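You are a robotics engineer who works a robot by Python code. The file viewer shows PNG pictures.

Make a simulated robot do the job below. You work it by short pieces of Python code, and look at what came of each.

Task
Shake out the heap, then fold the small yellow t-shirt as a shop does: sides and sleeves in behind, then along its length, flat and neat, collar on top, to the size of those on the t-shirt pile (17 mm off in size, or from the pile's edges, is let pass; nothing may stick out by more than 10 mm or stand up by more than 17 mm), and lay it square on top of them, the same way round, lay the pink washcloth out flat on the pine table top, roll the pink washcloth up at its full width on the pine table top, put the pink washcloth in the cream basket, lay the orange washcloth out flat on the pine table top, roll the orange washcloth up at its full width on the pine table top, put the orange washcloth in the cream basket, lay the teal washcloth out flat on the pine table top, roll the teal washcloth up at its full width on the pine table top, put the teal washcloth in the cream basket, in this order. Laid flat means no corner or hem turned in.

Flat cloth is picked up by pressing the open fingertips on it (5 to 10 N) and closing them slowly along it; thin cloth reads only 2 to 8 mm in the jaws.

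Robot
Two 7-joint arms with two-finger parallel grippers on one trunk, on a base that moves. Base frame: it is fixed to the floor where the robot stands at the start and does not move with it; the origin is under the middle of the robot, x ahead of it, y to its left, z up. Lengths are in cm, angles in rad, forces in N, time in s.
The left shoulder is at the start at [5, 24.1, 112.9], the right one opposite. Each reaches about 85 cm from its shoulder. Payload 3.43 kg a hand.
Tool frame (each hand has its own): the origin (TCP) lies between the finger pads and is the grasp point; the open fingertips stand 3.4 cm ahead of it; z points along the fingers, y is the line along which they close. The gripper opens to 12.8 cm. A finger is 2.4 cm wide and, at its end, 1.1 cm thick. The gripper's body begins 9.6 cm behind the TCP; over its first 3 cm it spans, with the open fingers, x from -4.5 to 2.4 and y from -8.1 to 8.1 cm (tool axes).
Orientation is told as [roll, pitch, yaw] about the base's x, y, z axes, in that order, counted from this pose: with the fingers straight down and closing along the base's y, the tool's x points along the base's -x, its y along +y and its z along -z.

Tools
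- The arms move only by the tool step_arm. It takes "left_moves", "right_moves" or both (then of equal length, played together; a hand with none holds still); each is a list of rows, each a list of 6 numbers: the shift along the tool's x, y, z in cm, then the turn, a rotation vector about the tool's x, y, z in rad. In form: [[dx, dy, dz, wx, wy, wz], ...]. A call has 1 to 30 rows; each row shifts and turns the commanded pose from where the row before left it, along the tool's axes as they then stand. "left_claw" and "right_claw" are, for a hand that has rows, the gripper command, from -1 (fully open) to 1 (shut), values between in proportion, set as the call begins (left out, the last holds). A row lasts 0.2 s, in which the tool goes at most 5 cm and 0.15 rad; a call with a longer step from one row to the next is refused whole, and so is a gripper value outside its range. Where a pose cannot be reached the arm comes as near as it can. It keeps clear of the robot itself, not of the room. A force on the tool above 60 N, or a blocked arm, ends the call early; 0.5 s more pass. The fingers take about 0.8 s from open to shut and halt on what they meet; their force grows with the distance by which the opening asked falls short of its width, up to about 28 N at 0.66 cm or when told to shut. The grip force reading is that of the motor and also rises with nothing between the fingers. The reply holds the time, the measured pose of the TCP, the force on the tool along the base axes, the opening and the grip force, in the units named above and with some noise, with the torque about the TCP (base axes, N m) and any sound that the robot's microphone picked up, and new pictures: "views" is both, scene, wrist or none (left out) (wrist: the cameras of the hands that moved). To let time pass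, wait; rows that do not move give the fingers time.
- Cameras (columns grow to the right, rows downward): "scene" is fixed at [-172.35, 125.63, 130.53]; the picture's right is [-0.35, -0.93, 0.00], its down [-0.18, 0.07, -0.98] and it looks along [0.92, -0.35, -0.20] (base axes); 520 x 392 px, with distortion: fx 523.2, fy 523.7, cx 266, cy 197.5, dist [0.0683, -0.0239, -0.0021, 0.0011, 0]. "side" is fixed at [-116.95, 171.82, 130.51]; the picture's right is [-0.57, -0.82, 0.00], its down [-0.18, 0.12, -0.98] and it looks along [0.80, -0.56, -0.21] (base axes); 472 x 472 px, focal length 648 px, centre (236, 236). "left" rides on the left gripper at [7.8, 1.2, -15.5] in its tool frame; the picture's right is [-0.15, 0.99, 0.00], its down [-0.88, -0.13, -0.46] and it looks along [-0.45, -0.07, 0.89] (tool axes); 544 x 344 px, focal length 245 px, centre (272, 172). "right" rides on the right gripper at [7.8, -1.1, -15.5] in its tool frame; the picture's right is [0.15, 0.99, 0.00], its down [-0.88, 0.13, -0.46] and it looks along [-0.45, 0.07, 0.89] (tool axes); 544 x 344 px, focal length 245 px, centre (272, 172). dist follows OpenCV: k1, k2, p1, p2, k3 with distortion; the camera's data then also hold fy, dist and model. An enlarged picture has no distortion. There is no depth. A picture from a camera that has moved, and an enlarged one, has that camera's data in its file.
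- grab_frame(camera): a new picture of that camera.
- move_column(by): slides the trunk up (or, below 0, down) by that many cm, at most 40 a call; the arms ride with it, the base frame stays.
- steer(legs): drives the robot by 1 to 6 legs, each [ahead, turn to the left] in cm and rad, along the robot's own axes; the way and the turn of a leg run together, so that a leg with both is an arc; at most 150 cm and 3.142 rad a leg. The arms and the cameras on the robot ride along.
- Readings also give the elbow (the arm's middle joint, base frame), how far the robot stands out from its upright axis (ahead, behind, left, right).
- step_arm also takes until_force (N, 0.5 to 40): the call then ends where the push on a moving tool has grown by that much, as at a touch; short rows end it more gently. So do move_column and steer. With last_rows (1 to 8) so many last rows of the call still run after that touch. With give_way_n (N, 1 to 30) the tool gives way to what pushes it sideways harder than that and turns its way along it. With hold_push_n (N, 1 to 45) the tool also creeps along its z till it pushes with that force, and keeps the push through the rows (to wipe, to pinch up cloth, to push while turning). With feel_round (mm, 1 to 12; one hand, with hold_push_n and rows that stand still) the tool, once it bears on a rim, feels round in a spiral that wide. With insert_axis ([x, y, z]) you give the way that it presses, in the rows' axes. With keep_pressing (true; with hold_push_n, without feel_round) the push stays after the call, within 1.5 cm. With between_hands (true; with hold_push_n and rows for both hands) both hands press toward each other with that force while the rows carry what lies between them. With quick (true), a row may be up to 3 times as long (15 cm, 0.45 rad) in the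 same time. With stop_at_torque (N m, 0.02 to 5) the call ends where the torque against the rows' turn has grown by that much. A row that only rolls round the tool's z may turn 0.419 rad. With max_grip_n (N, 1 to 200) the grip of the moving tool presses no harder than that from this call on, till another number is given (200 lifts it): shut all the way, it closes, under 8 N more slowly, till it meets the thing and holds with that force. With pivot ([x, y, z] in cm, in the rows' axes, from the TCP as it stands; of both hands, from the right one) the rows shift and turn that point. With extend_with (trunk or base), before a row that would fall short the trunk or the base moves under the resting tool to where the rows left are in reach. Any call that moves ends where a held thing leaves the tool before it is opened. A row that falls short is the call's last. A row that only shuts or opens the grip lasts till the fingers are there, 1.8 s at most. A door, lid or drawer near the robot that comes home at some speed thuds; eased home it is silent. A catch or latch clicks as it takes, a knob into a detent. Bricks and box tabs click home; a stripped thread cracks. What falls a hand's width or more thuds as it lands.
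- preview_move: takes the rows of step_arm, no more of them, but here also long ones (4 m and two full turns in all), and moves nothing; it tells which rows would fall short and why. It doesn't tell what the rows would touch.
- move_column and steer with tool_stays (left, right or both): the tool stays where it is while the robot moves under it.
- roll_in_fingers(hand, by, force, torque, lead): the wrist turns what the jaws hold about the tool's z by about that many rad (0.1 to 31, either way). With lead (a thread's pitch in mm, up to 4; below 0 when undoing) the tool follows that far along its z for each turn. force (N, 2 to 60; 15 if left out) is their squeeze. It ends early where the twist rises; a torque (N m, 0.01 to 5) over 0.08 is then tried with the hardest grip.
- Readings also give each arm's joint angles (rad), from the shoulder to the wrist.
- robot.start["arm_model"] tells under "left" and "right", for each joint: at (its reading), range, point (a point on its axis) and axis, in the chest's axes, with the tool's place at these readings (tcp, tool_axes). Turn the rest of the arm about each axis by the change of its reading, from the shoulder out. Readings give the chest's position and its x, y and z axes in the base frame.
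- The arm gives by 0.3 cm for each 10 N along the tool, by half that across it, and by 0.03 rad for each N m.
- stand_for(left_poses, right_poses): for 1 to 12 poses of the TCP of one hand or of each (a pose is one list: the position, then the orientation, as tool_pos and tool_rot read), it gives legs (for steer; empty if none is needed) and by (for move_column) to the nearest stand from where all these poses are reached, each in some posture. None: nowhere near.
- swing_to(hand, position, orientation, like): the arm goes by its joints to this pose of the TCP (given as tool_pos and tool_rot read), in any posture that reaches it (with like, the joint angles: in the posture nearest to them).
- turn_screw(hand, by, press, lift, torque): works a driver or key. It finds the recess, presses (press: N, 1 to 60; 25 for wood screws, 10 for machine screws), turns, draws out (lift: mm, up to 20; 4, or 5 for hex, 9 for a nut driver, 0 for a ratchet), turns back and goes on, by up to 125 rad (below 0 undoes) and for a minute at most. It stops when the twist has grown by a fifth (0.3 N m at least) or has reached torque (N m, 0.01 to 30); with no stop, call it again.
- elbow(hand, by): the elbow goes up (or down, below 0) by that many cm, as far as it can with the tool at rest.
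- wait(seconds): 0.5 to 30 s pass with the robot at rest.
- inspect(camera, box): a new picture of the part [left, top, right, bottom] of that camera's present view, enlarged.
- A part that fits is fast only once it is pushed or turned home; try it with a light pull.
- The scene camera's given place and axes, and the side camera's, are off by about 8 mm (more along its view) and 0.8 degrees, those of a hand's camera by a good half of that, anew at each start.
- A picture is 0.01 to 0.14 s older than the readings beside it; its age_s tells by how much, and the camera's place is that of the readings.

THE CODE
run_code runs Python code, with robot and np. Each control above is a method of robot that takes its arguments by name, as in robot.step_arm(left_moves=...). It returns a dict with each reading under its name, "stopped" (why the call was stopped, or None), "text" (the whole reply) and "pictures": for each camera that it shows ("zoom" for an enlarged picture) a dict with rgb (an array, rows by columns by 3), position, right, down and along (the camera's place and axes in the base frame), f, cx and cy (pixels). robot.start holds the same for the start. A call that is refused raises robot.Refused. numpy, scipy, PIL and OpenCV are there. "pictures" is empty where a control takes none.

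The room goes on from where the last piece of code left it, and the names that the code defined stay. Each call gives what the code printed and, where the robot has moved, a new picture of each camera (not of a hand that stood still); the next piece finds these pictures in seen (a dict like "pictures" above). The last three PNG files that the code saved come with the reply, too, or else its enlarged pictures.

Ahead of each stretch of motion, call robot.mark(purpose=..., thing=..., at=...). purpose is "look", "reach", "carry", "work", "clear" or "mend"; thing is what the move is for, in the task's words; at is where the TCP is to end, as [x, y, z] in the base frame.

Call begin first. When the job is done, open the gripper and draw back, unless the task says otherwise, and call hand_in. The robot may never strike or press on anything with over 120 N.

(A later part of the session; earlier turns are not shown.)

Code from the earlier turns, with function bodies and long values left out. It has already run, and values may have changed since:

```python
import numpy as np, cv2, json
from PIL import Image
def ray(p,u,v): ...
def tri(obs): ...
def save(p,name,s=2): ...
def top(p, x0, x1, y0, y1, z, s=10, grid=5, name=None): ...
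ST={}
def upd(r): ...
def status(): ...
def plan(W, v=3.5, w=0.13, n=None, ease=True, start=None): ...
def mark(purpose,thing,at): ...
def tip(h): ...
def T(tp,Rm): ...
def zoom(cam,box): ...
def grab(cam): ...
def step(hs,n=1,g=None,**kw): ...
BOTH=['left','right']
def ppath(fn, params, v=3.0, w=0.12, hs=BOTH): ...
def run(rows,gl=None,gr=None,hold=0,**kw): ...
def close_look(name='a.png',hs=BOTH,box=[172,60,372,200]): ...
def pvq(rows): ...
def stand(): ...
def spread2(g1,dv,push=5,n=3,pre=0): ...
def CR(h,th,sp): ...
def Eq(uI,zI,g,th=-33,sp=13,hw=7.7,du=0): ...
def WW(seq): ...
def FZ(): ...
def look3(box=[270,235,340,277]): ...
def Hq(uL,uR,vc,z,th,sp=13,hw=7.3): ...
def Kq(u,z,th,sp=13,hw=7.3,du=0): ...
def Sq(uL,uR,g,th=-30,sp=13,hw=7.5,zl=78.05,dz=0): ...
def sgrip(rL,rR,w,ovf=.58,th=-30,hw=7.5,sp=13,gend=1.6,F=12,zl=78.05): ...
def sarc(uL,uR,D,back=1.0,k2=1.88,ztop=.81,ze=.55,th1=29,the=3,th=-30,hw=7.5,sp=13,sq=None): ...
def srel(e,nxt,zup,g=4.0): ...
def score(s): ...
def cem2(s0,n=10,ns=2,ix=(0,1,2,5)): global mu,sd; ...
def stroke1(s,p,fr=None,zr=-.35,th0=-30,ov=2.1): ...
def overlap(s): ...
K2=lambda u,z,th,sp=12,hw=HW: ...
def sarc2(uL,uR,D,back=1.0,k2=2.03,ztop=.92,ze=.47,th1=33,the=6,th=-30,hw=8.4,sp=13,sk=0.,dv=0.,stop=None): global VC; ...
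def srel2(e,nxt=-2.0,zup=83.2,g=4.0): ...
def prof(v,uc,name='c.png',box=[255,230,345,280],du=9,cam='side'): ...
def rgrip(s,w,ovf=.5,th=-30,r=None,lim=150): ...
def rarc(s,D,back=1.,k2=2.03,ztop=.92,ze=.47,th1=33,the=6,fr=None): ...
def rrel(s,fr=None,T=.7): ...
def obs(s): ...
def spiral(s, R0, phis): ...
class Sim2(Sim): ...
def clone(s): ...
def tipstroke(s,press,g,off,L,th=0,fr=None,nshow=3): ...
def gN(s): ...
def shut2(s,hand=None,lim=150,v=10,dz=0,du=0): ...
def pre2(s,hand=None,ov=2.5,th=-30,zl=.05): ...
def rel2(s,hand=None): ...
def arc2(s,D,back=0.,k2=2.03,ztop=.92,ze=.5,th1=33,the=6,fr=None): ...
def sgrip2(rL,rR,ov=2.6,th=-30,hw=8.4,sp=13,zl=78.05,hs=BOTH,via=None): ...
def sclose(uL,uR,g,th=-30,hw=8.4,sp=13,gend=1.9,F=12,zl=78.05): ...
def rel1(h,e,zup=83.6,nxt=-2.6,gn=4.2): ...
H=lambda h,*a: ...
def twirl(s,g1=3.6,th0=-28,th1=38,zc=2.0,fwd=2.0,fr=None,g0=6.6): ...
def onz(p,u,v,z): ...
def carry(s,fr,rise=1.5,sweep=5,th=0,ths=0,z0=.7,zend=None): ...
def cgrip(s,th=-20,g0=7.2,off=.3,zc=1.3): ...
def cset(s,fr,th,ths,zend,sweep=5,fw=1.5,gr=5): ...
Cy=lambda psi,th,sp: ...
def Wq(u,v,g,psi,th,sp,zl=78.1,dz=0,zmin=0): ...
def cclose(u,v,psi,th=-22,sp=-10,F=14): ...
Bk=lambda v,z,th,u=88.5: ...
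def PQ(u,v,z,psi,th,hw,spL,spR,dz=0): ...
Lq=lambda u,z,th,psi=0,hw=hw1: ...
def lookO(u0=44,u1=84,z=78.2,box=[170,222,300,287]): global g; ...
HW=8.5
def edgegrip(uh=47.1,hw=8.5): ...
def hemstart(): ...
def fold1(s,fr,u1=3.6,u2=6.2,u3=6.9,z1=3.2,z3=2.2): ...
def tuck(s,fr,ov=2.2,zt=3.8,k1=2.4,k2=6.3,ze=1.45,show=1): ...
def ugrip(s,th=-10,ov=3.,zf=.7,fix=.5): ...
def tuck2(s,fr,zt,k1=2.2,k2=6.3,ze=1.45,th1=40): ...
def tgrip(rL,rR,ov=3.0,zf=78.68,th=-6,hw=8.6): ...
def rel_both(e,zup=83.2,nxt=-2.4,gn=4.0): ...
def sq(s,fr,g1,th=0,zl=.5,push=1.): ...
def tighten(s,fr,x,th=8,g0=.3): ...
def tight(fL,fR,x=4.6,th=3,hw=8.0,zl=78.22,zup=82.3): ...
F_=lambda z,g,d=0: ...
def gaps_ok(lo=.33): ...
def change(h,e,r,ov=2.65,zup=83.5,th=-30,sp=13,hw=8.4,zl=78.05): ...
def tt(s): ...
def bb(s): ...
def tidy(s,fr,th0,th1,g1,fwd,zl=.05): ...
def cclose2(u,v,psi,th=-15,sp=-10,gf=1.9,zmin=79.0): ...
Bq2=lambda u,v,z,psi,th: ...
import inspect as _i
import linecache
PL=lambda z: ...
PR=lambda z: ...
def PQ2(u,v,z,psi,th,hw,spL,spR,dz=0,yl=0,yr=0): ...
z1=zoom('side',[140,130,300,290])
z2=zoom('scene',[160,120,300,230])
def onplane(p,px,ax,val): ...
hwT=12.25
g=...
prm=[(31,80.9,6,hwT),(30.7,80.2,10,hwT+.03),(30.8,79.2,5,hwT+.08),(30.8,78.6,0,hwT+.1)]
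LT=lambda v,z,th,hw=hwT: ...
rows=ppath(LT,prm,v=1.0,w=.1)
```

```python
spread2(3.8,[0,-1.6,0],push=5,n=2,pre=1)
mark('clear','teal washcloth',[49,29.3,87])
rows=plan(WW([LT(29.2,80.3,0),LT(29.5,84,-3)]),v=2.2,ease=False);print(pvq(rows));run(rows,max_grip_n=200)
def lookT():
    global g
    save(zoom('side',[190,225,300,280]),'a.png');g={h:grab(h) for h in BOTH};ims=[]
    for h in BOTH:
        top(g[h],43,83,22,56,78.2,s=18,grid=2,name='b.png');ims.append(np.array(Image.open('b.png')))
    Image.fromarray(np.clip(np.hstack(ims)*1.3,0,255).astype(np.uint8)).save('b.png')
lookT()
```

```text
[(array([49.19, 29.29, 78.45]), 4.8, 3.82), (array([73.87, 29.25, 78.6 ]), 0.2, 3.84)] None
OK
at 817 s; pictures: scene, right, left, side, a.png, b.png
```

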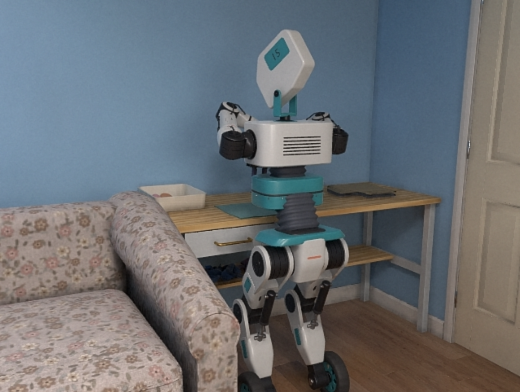

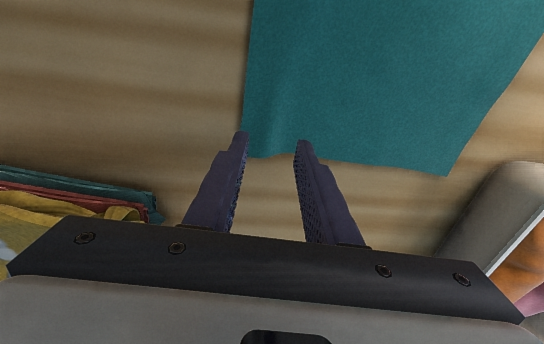

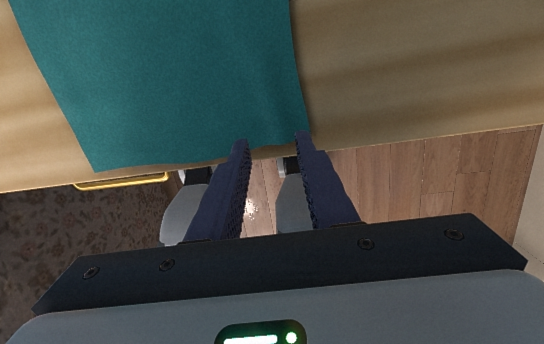

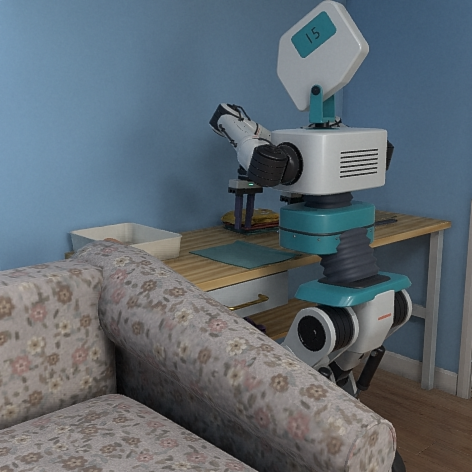

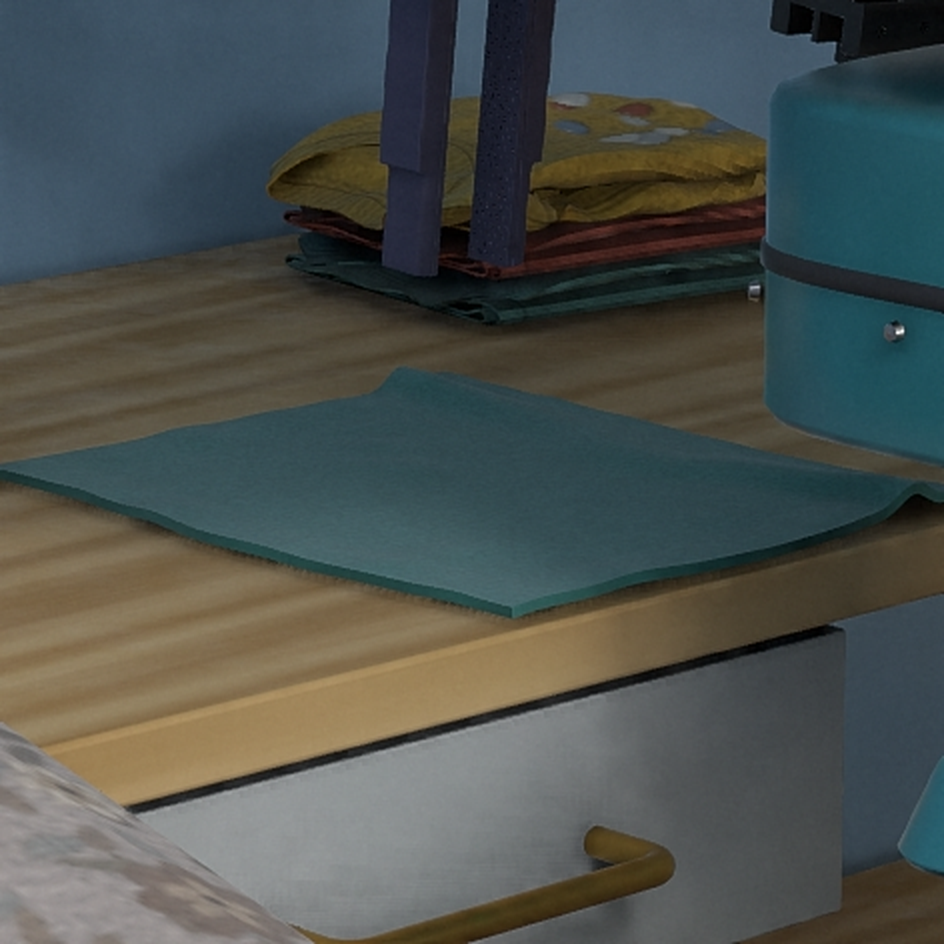

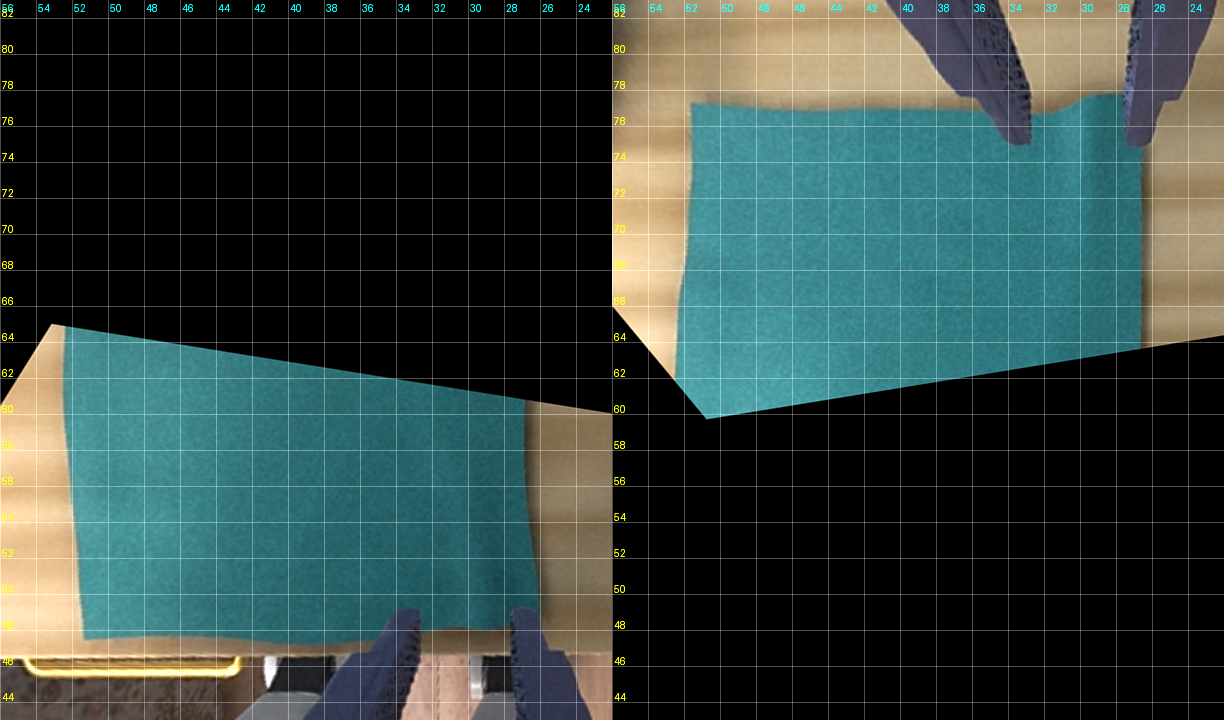

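```python
VC=39.0
prm=[(49.3+hwT,29.5,84,90,-3,hwT,6,-3),(61.3,34.5,85,45,-12,10.6,10,6),(61.0,VC,84,0,-24,8.8,12,12)]
rows=ppath(PQ,prm,v=3.2,w=.14);print(len(rows['left']),pvq(rows))
if pvq(rows)=='OK':
    mark('reach','teal washcloth',[46.3,48.5,87])
    run(rows,gl=3.8,gr=3.8)
    r=upd(robot.steer(legs=[[-13.2,0]]));print(r['stopped'],stand());status()
    lookO(42,82,box=[190,225,310,280])
```

```text
14 OK
None (np.float64(9.104972847769032), np.float64(40.32999342228299), np.float64(112.72), np.float64(0.2291831180523295))
left p [46.74 48.63 87.1 ] ypr [ 85.4  10.5 -24.6] gap 3.8 gf 0.0 F [-0.5 -2.3 -0.4] q [2.079, 0.499, -2.26, 2.389, -2.124, 0.902, 0.461] elb [ 39.  78. 125.]
right p [46.95 29.61 86.98] ypr [-85.   11.   24.5] gap 3.84 gf 0.1 F [ 0.3 -0.9  0.7] q [1.915, 0.724, -2.126, 2.421, -2.142, 1.028, 0.258] elb [ 38.  -3. 120.]
t 821.3 stopped None chest [  9.1   40.33 112.72]
at 821 s; pictures: scene, right, left, side, a.png, b.png
```

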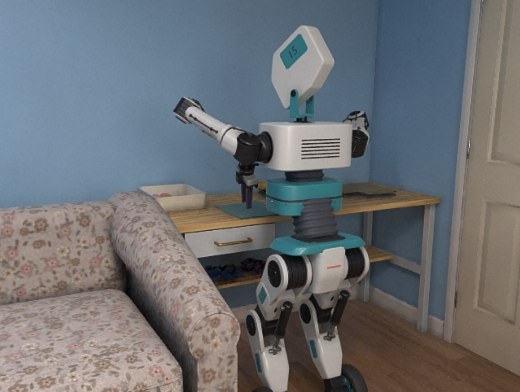

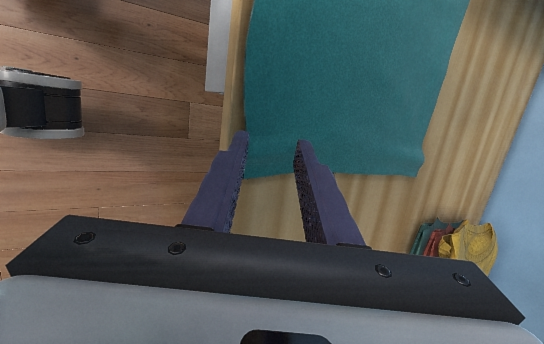

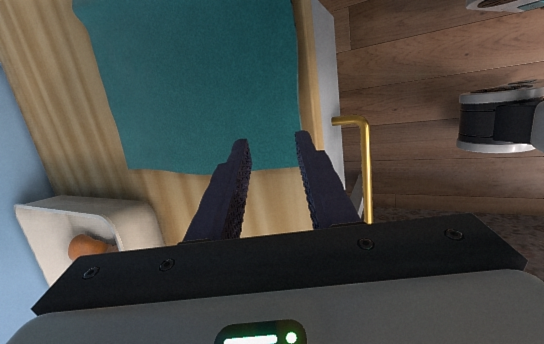

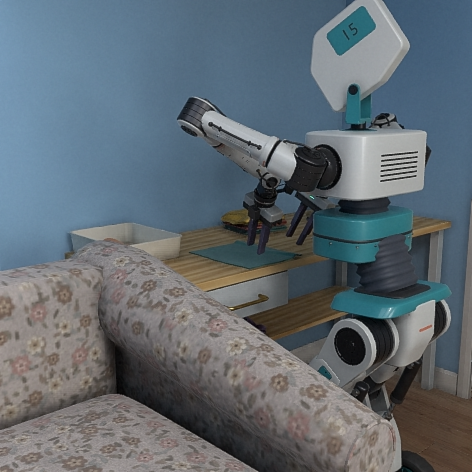

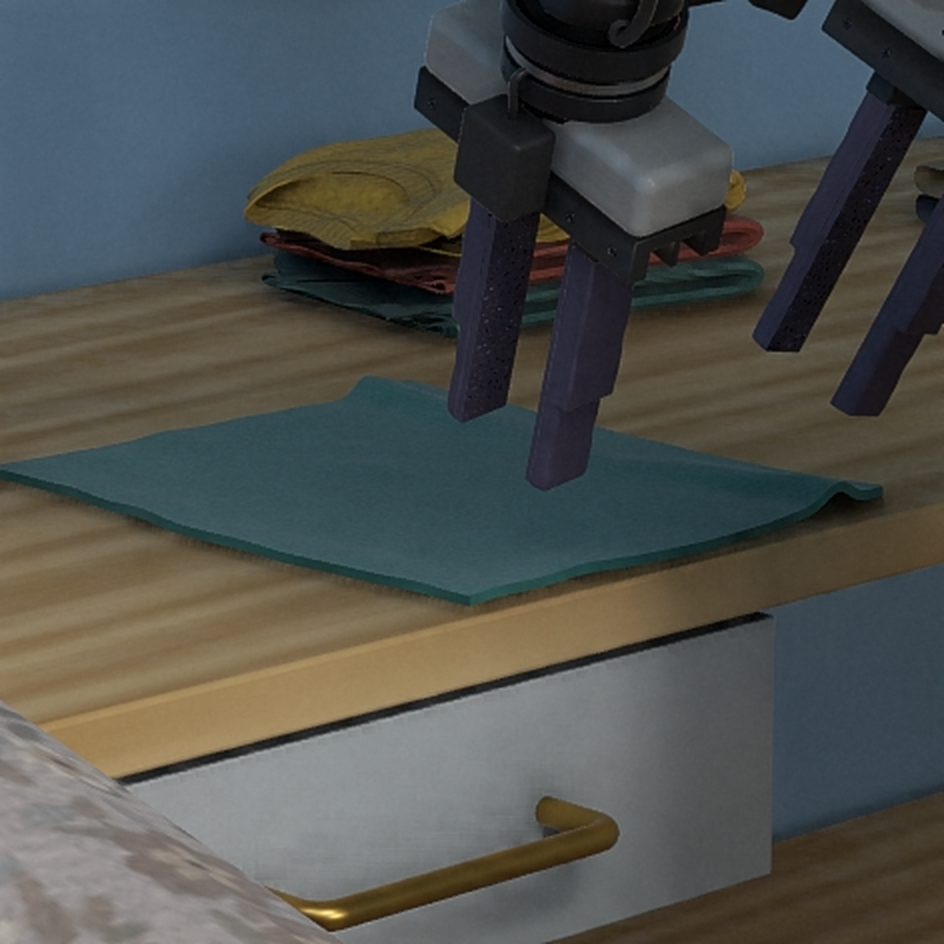

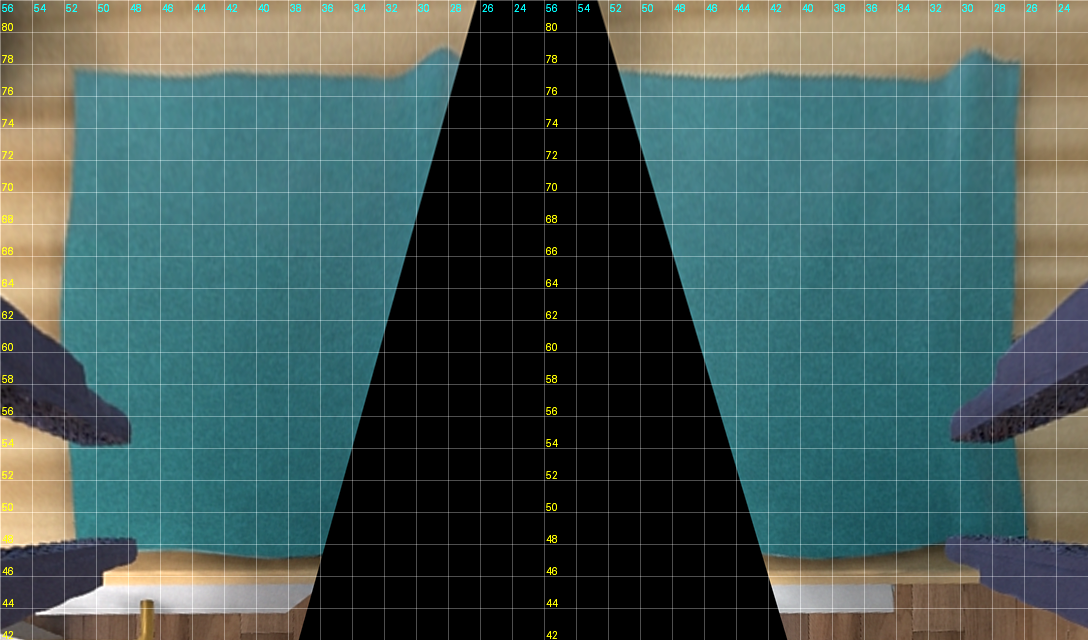

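```python
Rp=CR('right',-15,4)
mark('work','teal washcloth',[74.7,28.1,81.8])
W={'right':[T([62,29.5,83],CR('right',-18,7)),T([73.5,29.1,81.3],Rp),T([75.6,28.9,79.5],Rp),T([75.6,28.5,78.6],Rp)]}
rows=plan(W,v=3.2);print(pvq(rows));run(rows,gr=0.1);print(FZ(),tip('right'))
run(plan({'right':[T([75.6,28.15,78.55],Rp)]},n=2,ease=False));print(FZ(),tip('right'))
mark('work','teal washcloth',[48.7,28.4,81.8])
W={'right':[T([75,28.2,80.3],Rp),T([64,28.8,82],Rp),T([51.5,29.3,81.3],Rp),T([49.6,29.2,79.5],Rp),T([49.6,28.8,78.6],Rp)]}
rows=plan(W,v=3.2);print(pvq(rows));run(rows);print(FZ(),tip('right'))
run(plan({'right':[T([49.6,28.5,78.55],Rp)]},n=2,ease=False));print(FZ(),tip('right'))
mark('clear','teal washcloth',[46.8,29.5,86])
W={'right':[T([49.5,28.6,80.2],Rp),Eq(49.3,82.6,3.8,-24,12,8.6)['right']]}
rows=plan(W,v=2);print(pvq(rows));run(rows);step(['right'],1,g=3.8)
lookO(42,82,box=[190,225,310,280])
```

```text
OK
[-0.9, 2.8] [75.5  28.48 78.59]
[-0.3, 1.3] [75.69 28.2  78.58]
OK
[-0.1, 2.8] [49.49 28.8  78.6 ]
[0.0, 3.9] [49.64 28.56 78.57]
OK
at 830 s; pictures: scene, right, side, a.png, b.png
```

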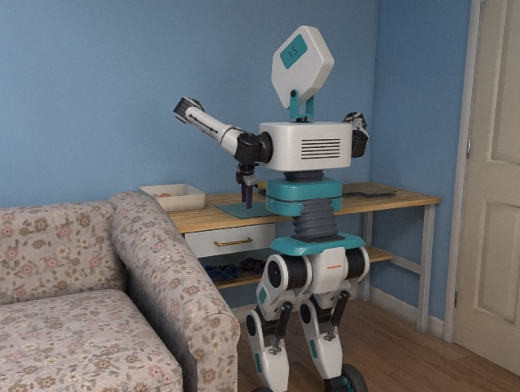

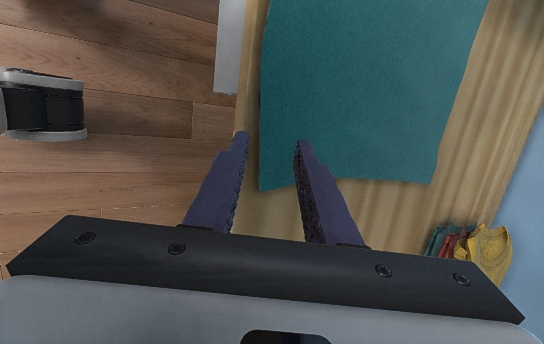

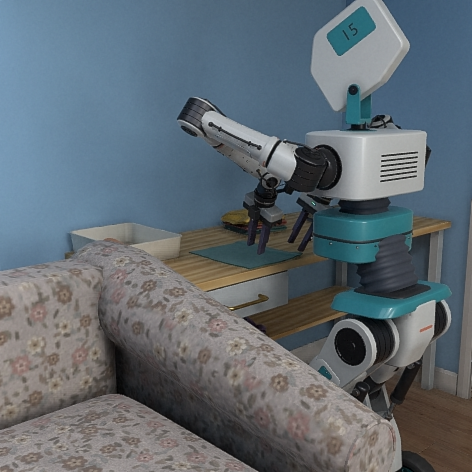

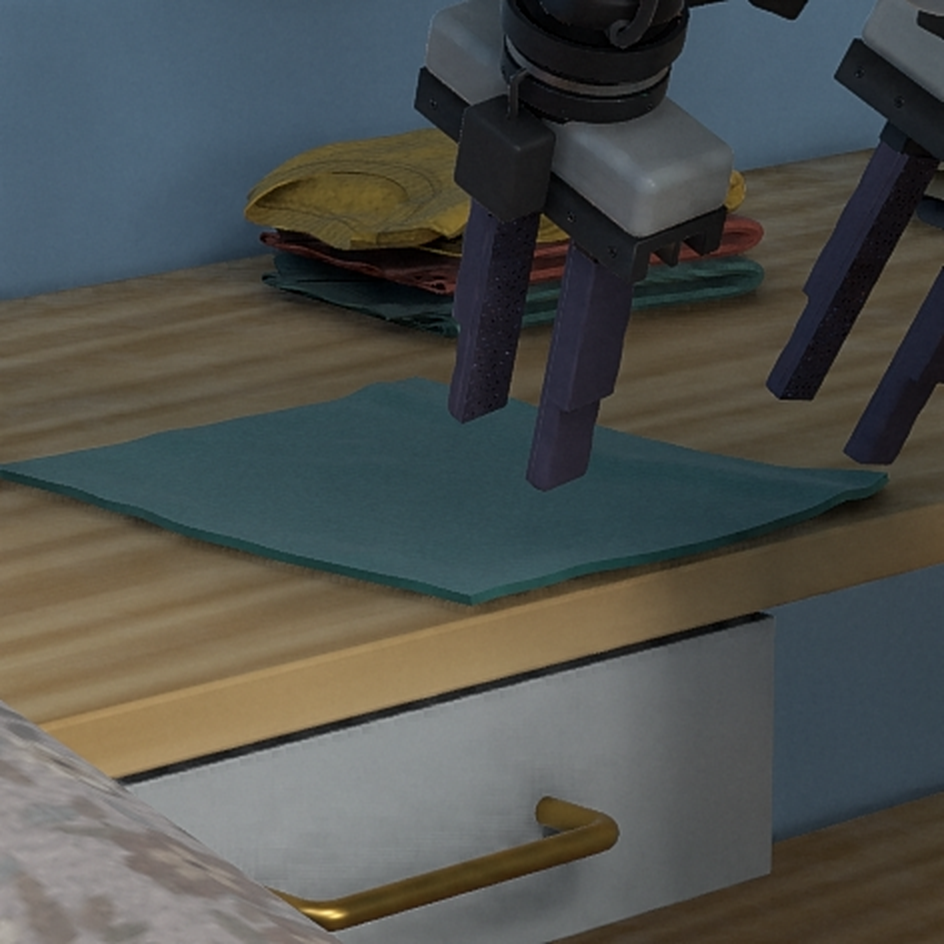

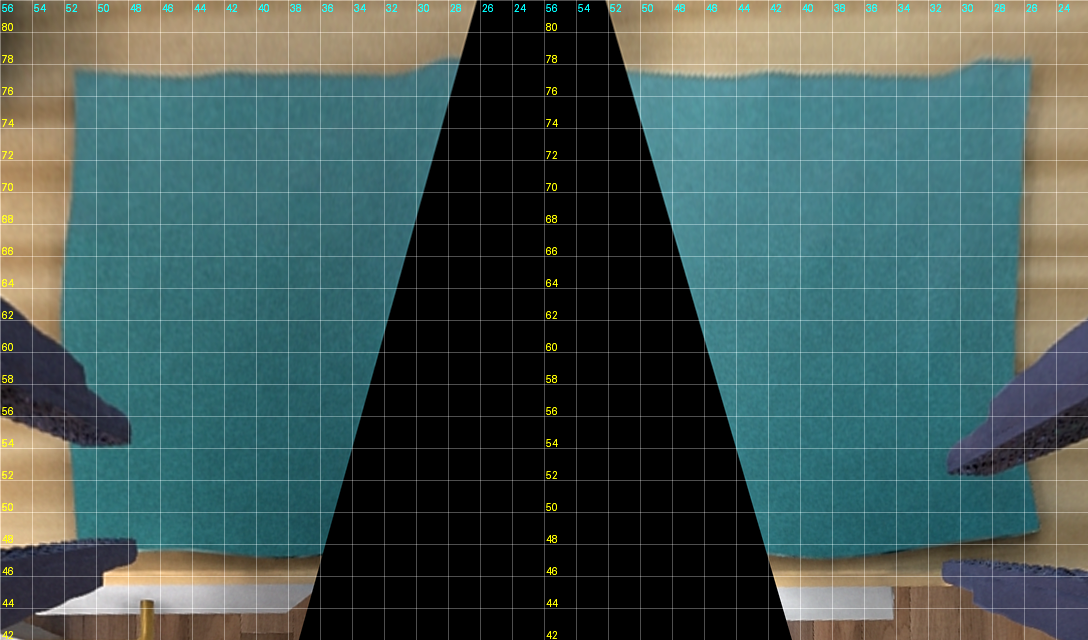

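```python
for n in range(266,296):
    k='code%d'%n
    if k in linecache.cache:
        s=''.join(linecache.cache[k][2])
        out=[];skip=False
        for l in s.split('\n'):
            if l.startswith('def '): skip=True;out.append(l[:40]);continue
            if skip and l.startswith(' '): continue
            skip=False;out.append(l[:330])
        print('##',k);print('\n'.join(out))
```

```text
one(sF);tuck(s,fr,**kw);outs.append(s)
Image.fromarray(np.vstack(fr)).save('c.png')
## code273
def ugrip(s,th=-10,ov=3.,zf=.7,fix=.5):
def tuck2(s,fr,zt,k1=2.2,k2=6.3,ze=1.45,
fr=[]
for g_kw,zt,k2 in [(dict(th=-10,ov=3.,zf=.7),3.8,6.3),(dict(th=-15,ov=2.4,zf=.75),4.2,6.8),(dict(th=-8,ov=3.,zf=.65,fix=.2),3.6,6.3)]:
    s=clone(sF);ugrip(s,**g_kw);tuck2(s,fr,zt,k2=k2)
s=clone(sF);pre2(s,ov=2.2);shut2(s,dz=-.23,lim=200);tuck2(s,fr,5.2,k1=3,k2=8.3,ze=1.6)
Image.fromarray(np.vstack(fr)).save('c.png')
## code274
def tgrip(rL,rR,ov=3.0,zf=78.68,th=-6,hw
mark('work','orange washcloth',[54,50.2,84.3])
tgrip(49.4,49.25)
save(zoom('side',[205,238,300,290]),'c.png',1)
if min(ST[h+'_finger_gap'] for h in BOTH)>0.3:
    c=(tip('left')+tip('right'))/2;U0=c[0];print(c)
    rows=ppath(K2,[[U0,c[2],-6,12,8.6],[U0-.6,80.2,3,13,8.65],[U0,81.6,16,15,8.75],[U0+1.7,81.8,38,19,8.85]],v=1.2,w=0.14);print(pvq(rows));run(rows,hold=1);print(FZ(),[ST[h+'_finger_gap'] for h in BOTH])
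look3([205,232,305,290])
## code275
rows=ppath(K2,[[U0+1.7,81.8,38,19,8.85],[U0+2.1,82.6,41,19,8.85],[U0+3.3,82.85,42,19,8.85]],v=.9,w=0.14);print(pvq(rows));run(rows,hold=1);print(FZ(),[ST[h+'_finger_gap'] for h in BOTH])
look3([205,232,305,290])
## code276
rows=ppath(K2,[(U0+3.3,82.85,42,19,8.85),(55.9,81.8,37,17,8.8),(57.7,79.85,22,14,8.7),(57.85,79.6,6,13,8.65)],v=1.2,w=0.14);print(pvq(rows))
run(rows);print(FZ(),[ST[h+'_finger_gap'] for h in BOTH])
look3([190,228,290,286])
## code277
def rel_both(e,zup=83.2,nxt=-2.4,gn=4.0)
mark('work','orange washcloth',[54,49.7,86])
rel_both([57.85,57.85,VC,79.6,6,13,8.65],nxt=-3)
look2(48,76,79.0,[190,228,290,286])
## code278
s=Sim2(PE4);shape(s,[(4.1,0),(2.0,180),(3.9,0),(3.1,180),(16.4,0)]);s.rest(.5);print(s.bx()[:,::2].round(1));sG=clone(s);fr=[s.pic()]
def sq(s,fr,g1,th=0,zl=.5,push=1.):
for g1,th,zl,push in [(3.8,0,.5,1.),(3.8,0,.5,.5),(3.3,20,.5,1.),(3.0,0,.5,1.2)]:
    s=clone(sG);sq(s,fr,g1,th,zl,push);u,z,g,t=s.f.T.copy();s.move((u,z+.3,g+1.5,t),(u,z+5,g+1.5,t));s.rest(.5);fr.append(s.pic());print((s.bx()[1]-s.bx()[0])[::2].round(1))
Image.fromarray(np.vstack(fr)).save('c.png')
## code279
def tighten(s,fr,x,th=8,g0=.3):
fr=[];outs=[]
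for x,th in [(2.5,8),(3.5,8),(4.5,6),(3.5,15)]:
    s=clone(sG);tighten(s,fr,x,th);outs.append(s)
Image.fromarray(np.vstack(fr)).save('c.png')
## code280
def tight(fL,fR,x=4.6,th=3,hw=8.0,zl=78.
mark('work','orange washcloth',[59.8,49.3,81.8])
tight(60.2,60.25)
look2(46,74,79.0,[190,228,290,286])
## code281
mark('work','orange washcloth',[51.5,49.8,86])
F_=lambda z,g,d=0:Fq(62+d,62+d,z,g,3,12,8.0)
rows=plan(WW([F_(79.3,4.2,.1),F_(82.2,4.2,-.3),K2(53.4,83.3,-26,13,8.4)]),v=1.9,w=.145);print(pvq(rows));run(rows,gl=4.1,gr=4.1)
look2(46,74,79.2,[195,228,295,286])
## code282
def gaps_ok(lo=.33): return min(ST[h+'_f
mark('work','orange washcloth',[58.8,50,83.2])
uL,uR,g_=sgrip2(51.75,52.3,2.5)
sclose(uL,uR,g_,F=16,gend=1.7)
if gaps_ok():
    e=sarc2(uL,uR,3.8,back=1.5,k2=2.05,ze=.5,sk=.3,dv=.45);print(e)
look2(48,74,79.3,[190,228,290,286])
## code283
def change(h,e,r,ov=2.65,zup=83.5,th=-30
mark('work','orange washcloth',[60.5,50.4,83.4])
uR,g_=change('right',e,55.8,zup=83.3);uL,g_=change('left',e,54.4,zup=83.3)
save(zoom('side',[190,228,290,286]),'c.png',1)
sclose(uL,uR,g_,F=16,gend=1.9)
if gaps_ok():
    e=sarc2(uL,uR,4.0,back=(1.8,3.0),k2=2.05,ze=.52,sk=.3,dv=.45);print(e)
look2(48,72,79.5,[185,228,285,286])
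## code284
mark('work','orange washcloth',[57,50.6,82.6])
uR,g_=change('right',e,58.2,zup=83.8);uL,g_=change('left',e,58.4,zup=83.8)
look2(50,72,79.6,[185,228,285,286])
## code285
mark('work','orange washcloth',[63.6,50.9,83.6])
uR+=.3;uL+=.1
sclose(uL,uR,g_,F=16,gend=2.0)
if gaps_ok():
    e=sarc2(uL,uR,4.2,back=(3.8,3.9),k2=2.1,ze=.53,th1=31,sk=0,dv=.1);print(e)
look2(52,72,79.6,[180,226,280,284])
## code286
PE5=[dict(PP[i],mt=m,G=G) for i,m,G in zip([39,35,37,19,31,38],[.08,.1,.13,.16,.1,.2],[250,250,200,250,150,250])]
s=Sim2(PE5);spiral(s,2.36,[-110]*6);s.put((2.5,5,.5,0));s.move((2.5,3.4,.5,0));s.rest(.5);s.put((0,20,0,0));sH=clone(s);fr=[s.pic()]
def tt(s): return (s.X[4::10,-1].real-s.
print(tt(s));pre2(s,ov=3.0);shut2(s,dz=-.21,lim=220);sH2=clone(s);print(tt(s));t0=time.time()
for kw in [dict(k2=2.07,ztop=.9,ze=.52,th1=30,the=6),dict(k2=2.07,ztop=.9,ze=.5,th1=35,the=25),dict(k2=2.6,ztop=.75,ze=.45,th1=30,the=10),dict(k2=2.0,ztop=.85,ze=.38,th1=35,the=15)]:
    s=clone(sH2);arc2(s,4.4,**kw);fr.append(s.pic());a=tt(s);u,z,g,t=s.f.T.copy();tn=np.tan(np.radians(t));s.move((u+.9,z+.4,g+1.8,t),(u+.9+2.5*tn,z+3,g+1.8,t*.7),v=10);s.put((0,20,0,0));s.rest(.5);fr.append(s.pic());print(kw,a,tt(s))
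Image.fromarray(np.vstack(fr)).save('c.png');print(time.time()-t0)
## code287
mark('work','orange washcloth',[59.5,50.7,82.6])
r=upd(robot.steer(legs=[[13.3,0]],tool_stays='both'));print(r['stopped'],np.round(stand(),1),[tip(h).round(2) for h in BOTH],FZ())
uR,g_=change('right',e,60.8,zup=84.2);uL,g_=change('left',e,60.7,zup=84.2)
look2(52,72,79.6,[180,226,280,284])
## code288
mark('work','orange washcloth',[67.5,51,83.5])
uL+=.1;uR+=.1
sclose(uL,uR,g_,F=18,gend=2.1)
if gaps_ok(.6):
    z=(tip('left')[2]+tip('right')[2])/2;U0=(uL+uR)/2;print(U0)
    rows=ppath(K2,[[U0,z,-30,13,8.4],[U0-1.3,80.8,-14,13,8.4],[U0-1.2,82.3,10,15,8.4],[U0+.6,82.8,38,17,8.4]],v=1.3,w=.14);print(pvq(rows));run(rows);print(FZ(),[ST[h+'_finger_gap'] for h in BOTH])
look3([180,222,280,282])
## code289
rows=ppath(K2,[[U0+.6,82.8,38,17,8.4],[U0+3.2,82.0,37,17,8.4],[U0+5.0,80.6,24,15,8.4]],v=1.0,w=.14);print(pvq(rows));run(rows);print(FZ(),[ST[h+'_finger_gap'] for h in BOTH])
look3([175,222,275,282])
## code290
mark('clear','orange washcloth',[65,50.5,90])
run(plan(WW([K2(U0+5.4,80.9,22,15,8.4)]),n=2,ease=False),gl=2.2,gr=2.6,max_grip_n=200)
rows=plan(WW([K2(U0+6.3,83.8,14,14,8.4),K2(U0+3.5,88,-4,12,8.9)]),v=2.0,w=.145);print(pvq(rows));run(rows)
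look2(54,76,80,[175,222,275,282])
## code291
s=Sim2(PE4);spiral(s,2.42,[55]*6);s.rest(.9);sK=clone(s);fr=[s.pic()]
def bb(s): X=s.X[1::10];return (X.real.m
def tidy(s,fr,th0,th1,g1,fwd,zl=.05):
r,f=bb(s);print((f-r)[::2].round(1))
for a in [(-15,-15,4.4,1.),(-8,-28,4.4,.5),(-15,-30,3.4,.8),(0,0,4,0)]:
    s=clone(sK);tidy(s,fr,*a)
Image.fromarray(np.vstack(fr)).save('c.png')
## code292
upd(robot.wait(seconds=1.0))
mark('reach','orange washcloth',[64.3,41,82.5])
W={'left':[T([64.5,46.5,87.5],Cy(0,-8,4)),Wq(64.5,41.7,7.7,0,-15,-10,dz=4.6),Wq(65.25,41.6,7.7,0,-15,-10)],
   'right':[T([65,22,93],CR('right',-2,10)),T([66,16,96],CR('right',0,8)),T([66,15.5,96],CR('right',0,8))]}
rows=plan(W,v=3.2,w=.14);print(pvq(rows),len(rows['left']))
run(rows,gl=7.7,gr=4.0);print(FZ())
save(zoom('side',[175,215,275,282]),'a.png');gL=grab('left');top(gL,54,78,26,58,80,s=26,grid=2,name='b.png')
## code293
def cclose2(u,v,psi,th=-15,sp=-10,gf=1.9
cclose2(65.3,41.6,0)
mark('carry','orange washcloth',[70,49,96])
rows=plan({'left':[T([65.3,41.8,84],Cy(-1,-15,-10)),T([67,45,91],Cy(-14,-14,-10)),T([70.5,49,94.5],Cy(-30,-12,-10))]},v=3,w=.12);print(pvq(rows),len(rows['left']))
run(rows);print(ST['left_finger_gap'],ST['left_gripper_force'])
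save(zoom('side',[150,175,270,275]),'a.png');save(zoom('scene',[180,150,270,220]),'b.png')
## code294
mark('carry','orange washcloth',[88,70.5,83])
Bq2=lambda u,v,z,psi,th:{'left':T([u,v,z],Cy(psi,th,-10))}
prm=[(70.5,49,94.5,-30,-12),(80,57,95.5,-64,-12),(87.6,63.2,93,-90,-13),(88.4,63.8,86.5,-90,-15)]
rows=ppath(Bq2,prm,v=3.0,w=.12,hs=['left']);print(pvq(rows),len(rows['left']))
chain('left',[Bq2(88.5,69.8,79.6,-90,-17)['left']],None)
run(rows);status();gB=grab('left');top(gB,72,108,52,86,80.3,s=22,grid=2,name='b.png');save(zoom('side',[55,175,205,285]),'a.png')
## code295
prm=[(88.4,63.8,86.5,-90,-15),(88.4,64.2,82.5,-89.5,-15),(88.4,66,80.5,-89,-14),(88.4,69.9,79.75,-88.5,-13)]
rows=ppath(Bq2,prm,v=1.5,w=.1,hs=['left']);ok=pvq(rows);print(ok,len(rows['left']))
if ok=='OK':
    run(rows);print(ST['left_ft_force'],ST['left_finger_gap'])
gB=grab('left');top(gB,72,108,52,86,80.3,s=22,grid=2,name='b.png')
at 830 s; pictures: none, as the robot has not moved
```

```python
for n in range(266,272):
    k='code%d'%n
    s=''.join(linecache.cache[k][2])
    out=[];skip=False
    for l in s.split('\n'):
        if l.startswith('def '): skip=True;out.append(l[:40]);continue
        if skip and l.startswith(' '): continue
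        skip=False;out.append(l[:420])
    print('##',k);print('\n'.join(out))
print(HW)
```

```text
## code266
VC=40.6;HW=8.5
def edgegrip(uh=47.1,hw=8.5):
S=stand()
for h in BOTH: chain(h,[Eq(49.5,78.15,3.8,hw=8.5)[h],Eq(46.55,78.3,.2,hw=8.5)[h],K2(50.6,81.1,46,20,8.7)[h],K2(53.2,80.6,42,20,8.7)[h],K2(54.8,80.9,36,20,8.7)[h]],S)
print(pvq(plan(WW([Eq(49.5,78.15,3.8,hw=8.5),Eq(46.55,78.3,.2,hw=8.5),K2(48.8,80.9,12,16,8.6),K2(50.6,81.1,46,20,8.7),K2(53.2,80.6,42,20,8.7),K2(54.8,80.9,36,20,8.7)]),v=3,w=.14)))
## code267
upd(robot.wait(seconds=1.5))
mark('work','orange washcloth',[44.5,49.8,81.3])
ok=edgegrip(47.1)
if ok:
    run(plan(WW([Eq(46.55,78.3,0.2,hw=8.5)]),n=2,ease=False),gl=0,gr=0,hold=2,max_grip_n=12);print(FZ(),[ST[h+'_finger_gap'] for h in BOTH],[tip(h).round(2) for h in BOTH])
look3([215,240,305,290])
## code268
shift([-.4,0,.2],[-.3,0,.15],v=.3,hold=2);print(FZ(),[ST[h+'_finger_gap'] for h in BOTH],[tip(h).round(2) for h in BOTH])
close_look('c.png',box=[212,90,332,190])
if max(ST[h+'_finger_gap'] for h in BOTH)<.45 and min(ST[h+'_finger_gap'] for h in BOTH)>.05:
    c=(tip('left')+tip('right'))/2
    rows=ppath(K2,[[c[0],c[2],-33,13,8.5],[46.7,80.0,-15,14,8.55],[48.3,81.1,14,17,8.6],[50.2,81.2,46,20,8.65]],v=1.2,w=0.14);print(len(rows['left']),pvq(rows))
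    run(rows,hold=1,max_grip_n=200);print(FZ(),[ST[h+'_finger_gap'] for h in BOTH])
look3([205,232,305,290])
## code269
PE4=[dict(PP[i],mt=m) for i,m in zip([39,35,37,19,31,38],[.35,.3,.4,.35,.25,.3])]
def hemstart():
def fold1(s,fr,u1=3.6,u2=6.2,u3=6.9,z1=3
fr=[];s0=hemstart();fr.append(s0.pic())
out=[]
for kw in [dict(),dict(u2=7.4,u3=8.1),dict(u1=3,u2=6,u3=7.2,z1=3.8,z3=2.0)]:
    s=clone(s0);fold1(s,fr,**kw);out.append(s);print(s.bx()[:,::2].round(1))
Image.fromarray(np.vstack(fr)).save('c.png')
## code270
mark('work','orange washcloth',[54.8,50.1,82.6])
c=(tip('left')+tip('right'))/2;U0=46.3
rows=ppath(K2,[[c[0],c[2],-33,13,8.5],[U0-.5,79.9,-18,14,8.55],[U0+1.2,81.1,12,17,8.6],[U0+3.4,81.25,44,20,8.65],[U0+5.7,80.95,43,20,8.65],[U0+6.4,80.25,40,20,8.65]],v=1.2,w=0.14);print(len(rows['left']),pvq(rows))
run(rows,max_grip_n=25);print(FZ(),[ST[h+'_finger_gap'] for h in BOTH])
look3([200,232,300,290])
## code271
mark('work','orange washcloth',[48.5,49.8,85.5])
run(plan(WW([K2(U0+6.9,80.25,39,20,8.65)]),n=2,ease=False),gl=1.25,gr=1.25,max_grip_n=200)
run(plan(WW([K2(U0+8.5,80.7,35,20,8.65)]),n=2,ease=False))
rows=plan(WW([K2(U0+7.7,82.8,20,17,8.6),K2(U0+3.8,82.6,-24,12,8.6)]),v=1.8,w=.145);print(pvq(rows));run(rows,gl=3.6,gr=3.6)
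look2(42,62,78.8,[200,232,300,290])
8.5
at 830 s; pictures: none, as the robot has not moved
```

```python
ims=[]
for h,v0 in [('left',37),('right',24)]:
    zz=zoom(h,[200,20,360,200]);top(zz,43,52,v0,v0+17,77.95,s=50,grid=1,name='b.png');ims.append(np.array(Image.open('b.png')))
Image.fromarray(np.clip(np.vstack(ims)*1.4,0,255).astype(np.uint8)).save('b.png')
print([g[h]['position'] for h in BOTH])
```

```text
[array([ 38.98,  44.35, 102.  ]), array([38.44, 33.84, 99.73])]
at 830 s; pictures: b.png
```

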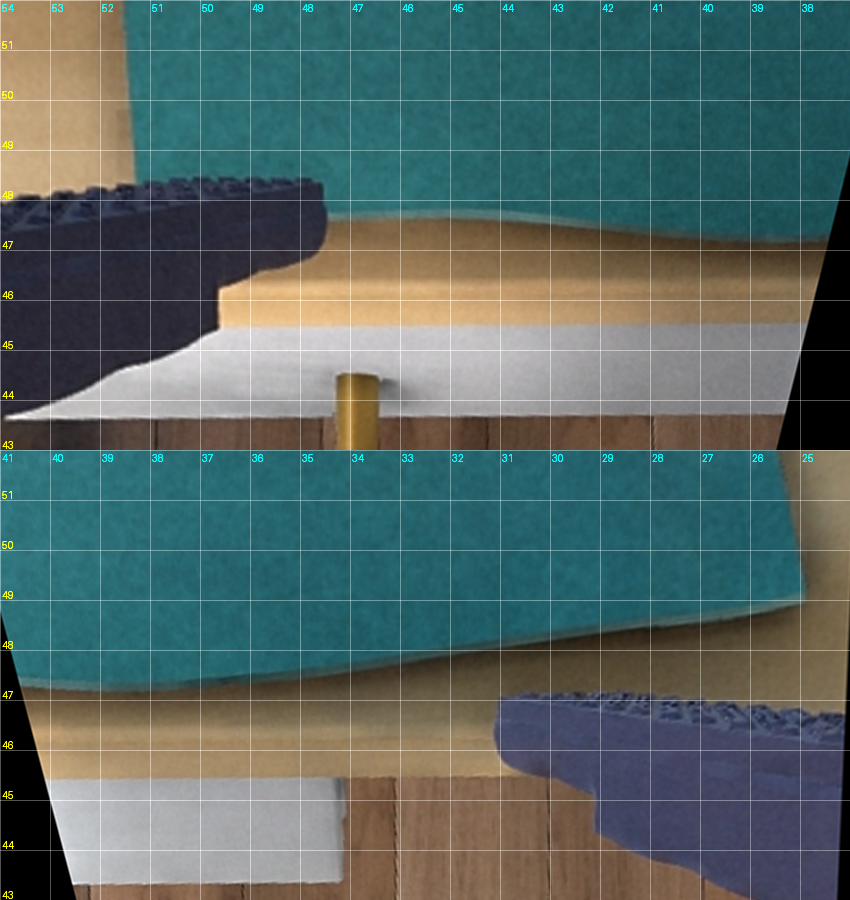

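```python
VC=38.7;HW=8.5
def EqH(uI,zI,g,**k): return {h:Eq(uI[i],zI,g[i],**k)[h] for i,h in enumerate(BOTH)}
def edgegrip2(uh,ue=46.05,hw=8.5):
    uI=np.array(uh)+2.2;g0=(uI-ue)/.839;f0=FZ()
    rows=plan(WW([EqH(uI-.3,79.6,g0,hw=hw),EqH(uI,78.15,g0,hw=hw)]),v=1.3,w=.13);assert pvq(rows)=='OK',pvq(rows)
    run(rows,gl=g0[0],gr=g0[1],hold=1,max_grip_n=200);print(f0,FZ())
    dF=np.array(FZ())-f0
    if not(dF.min()>0.8 and dF.max()<13): return False
    for t in np.linspace(0,1,4)[1:]:
        gg=g0+(1.0-g0)*t
        run(plan(WW([EqH(ue+gg*0.839,78.15,gg,hw=hw)]),n=2,ease=False),gl=gg[0],gr=gg[1]);print(gg.round(2),FZ(),[ST[h+'_finger_gap'] for h in BOTH])
    return True
upd(robot.wait(seconds=1.0))
mark('work','teal washcloth',[44.3,47.9,81.3])
ok=edgegrip2([47.6,48.0])
if ok:
    run(plan(WW([Eq(46.2,78.45,0.2,hw=8.5)]),n=2,ease=False),gl=0,gr=0,hold=2,max_grip_n=12);print(FZ(),[ST[h+'_finger_gap'] for h in BOTH],[tip(h).round(2) for h in BOTH])
look3([215,240,305,290])
```

```text
[0.0, -0.6] [2.3, 3.7]
[3.31 3.63] [3.7, 6.3] [3.44, 3.67]
[2.16 2.32] [4.7, 4.1] [2.25, 2.33]
STOP stopped in row 2 (left hand): the held thing left the tool; the commanded pose is now the measured one
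['stopped in row 2 (left hand): the held thing left the tool; the commanded pose is now the measured one']
[1. 1.] [0.6, 1.3] [1.34, 1.05]
[1.6, 1.8] [0.42, 0.36] [array([46.05, 47.19, 78.66]), array([46.04, 30.22, 78.63])]
at 838 s; pictures: scene, right, left, side, a.png, b.png
```

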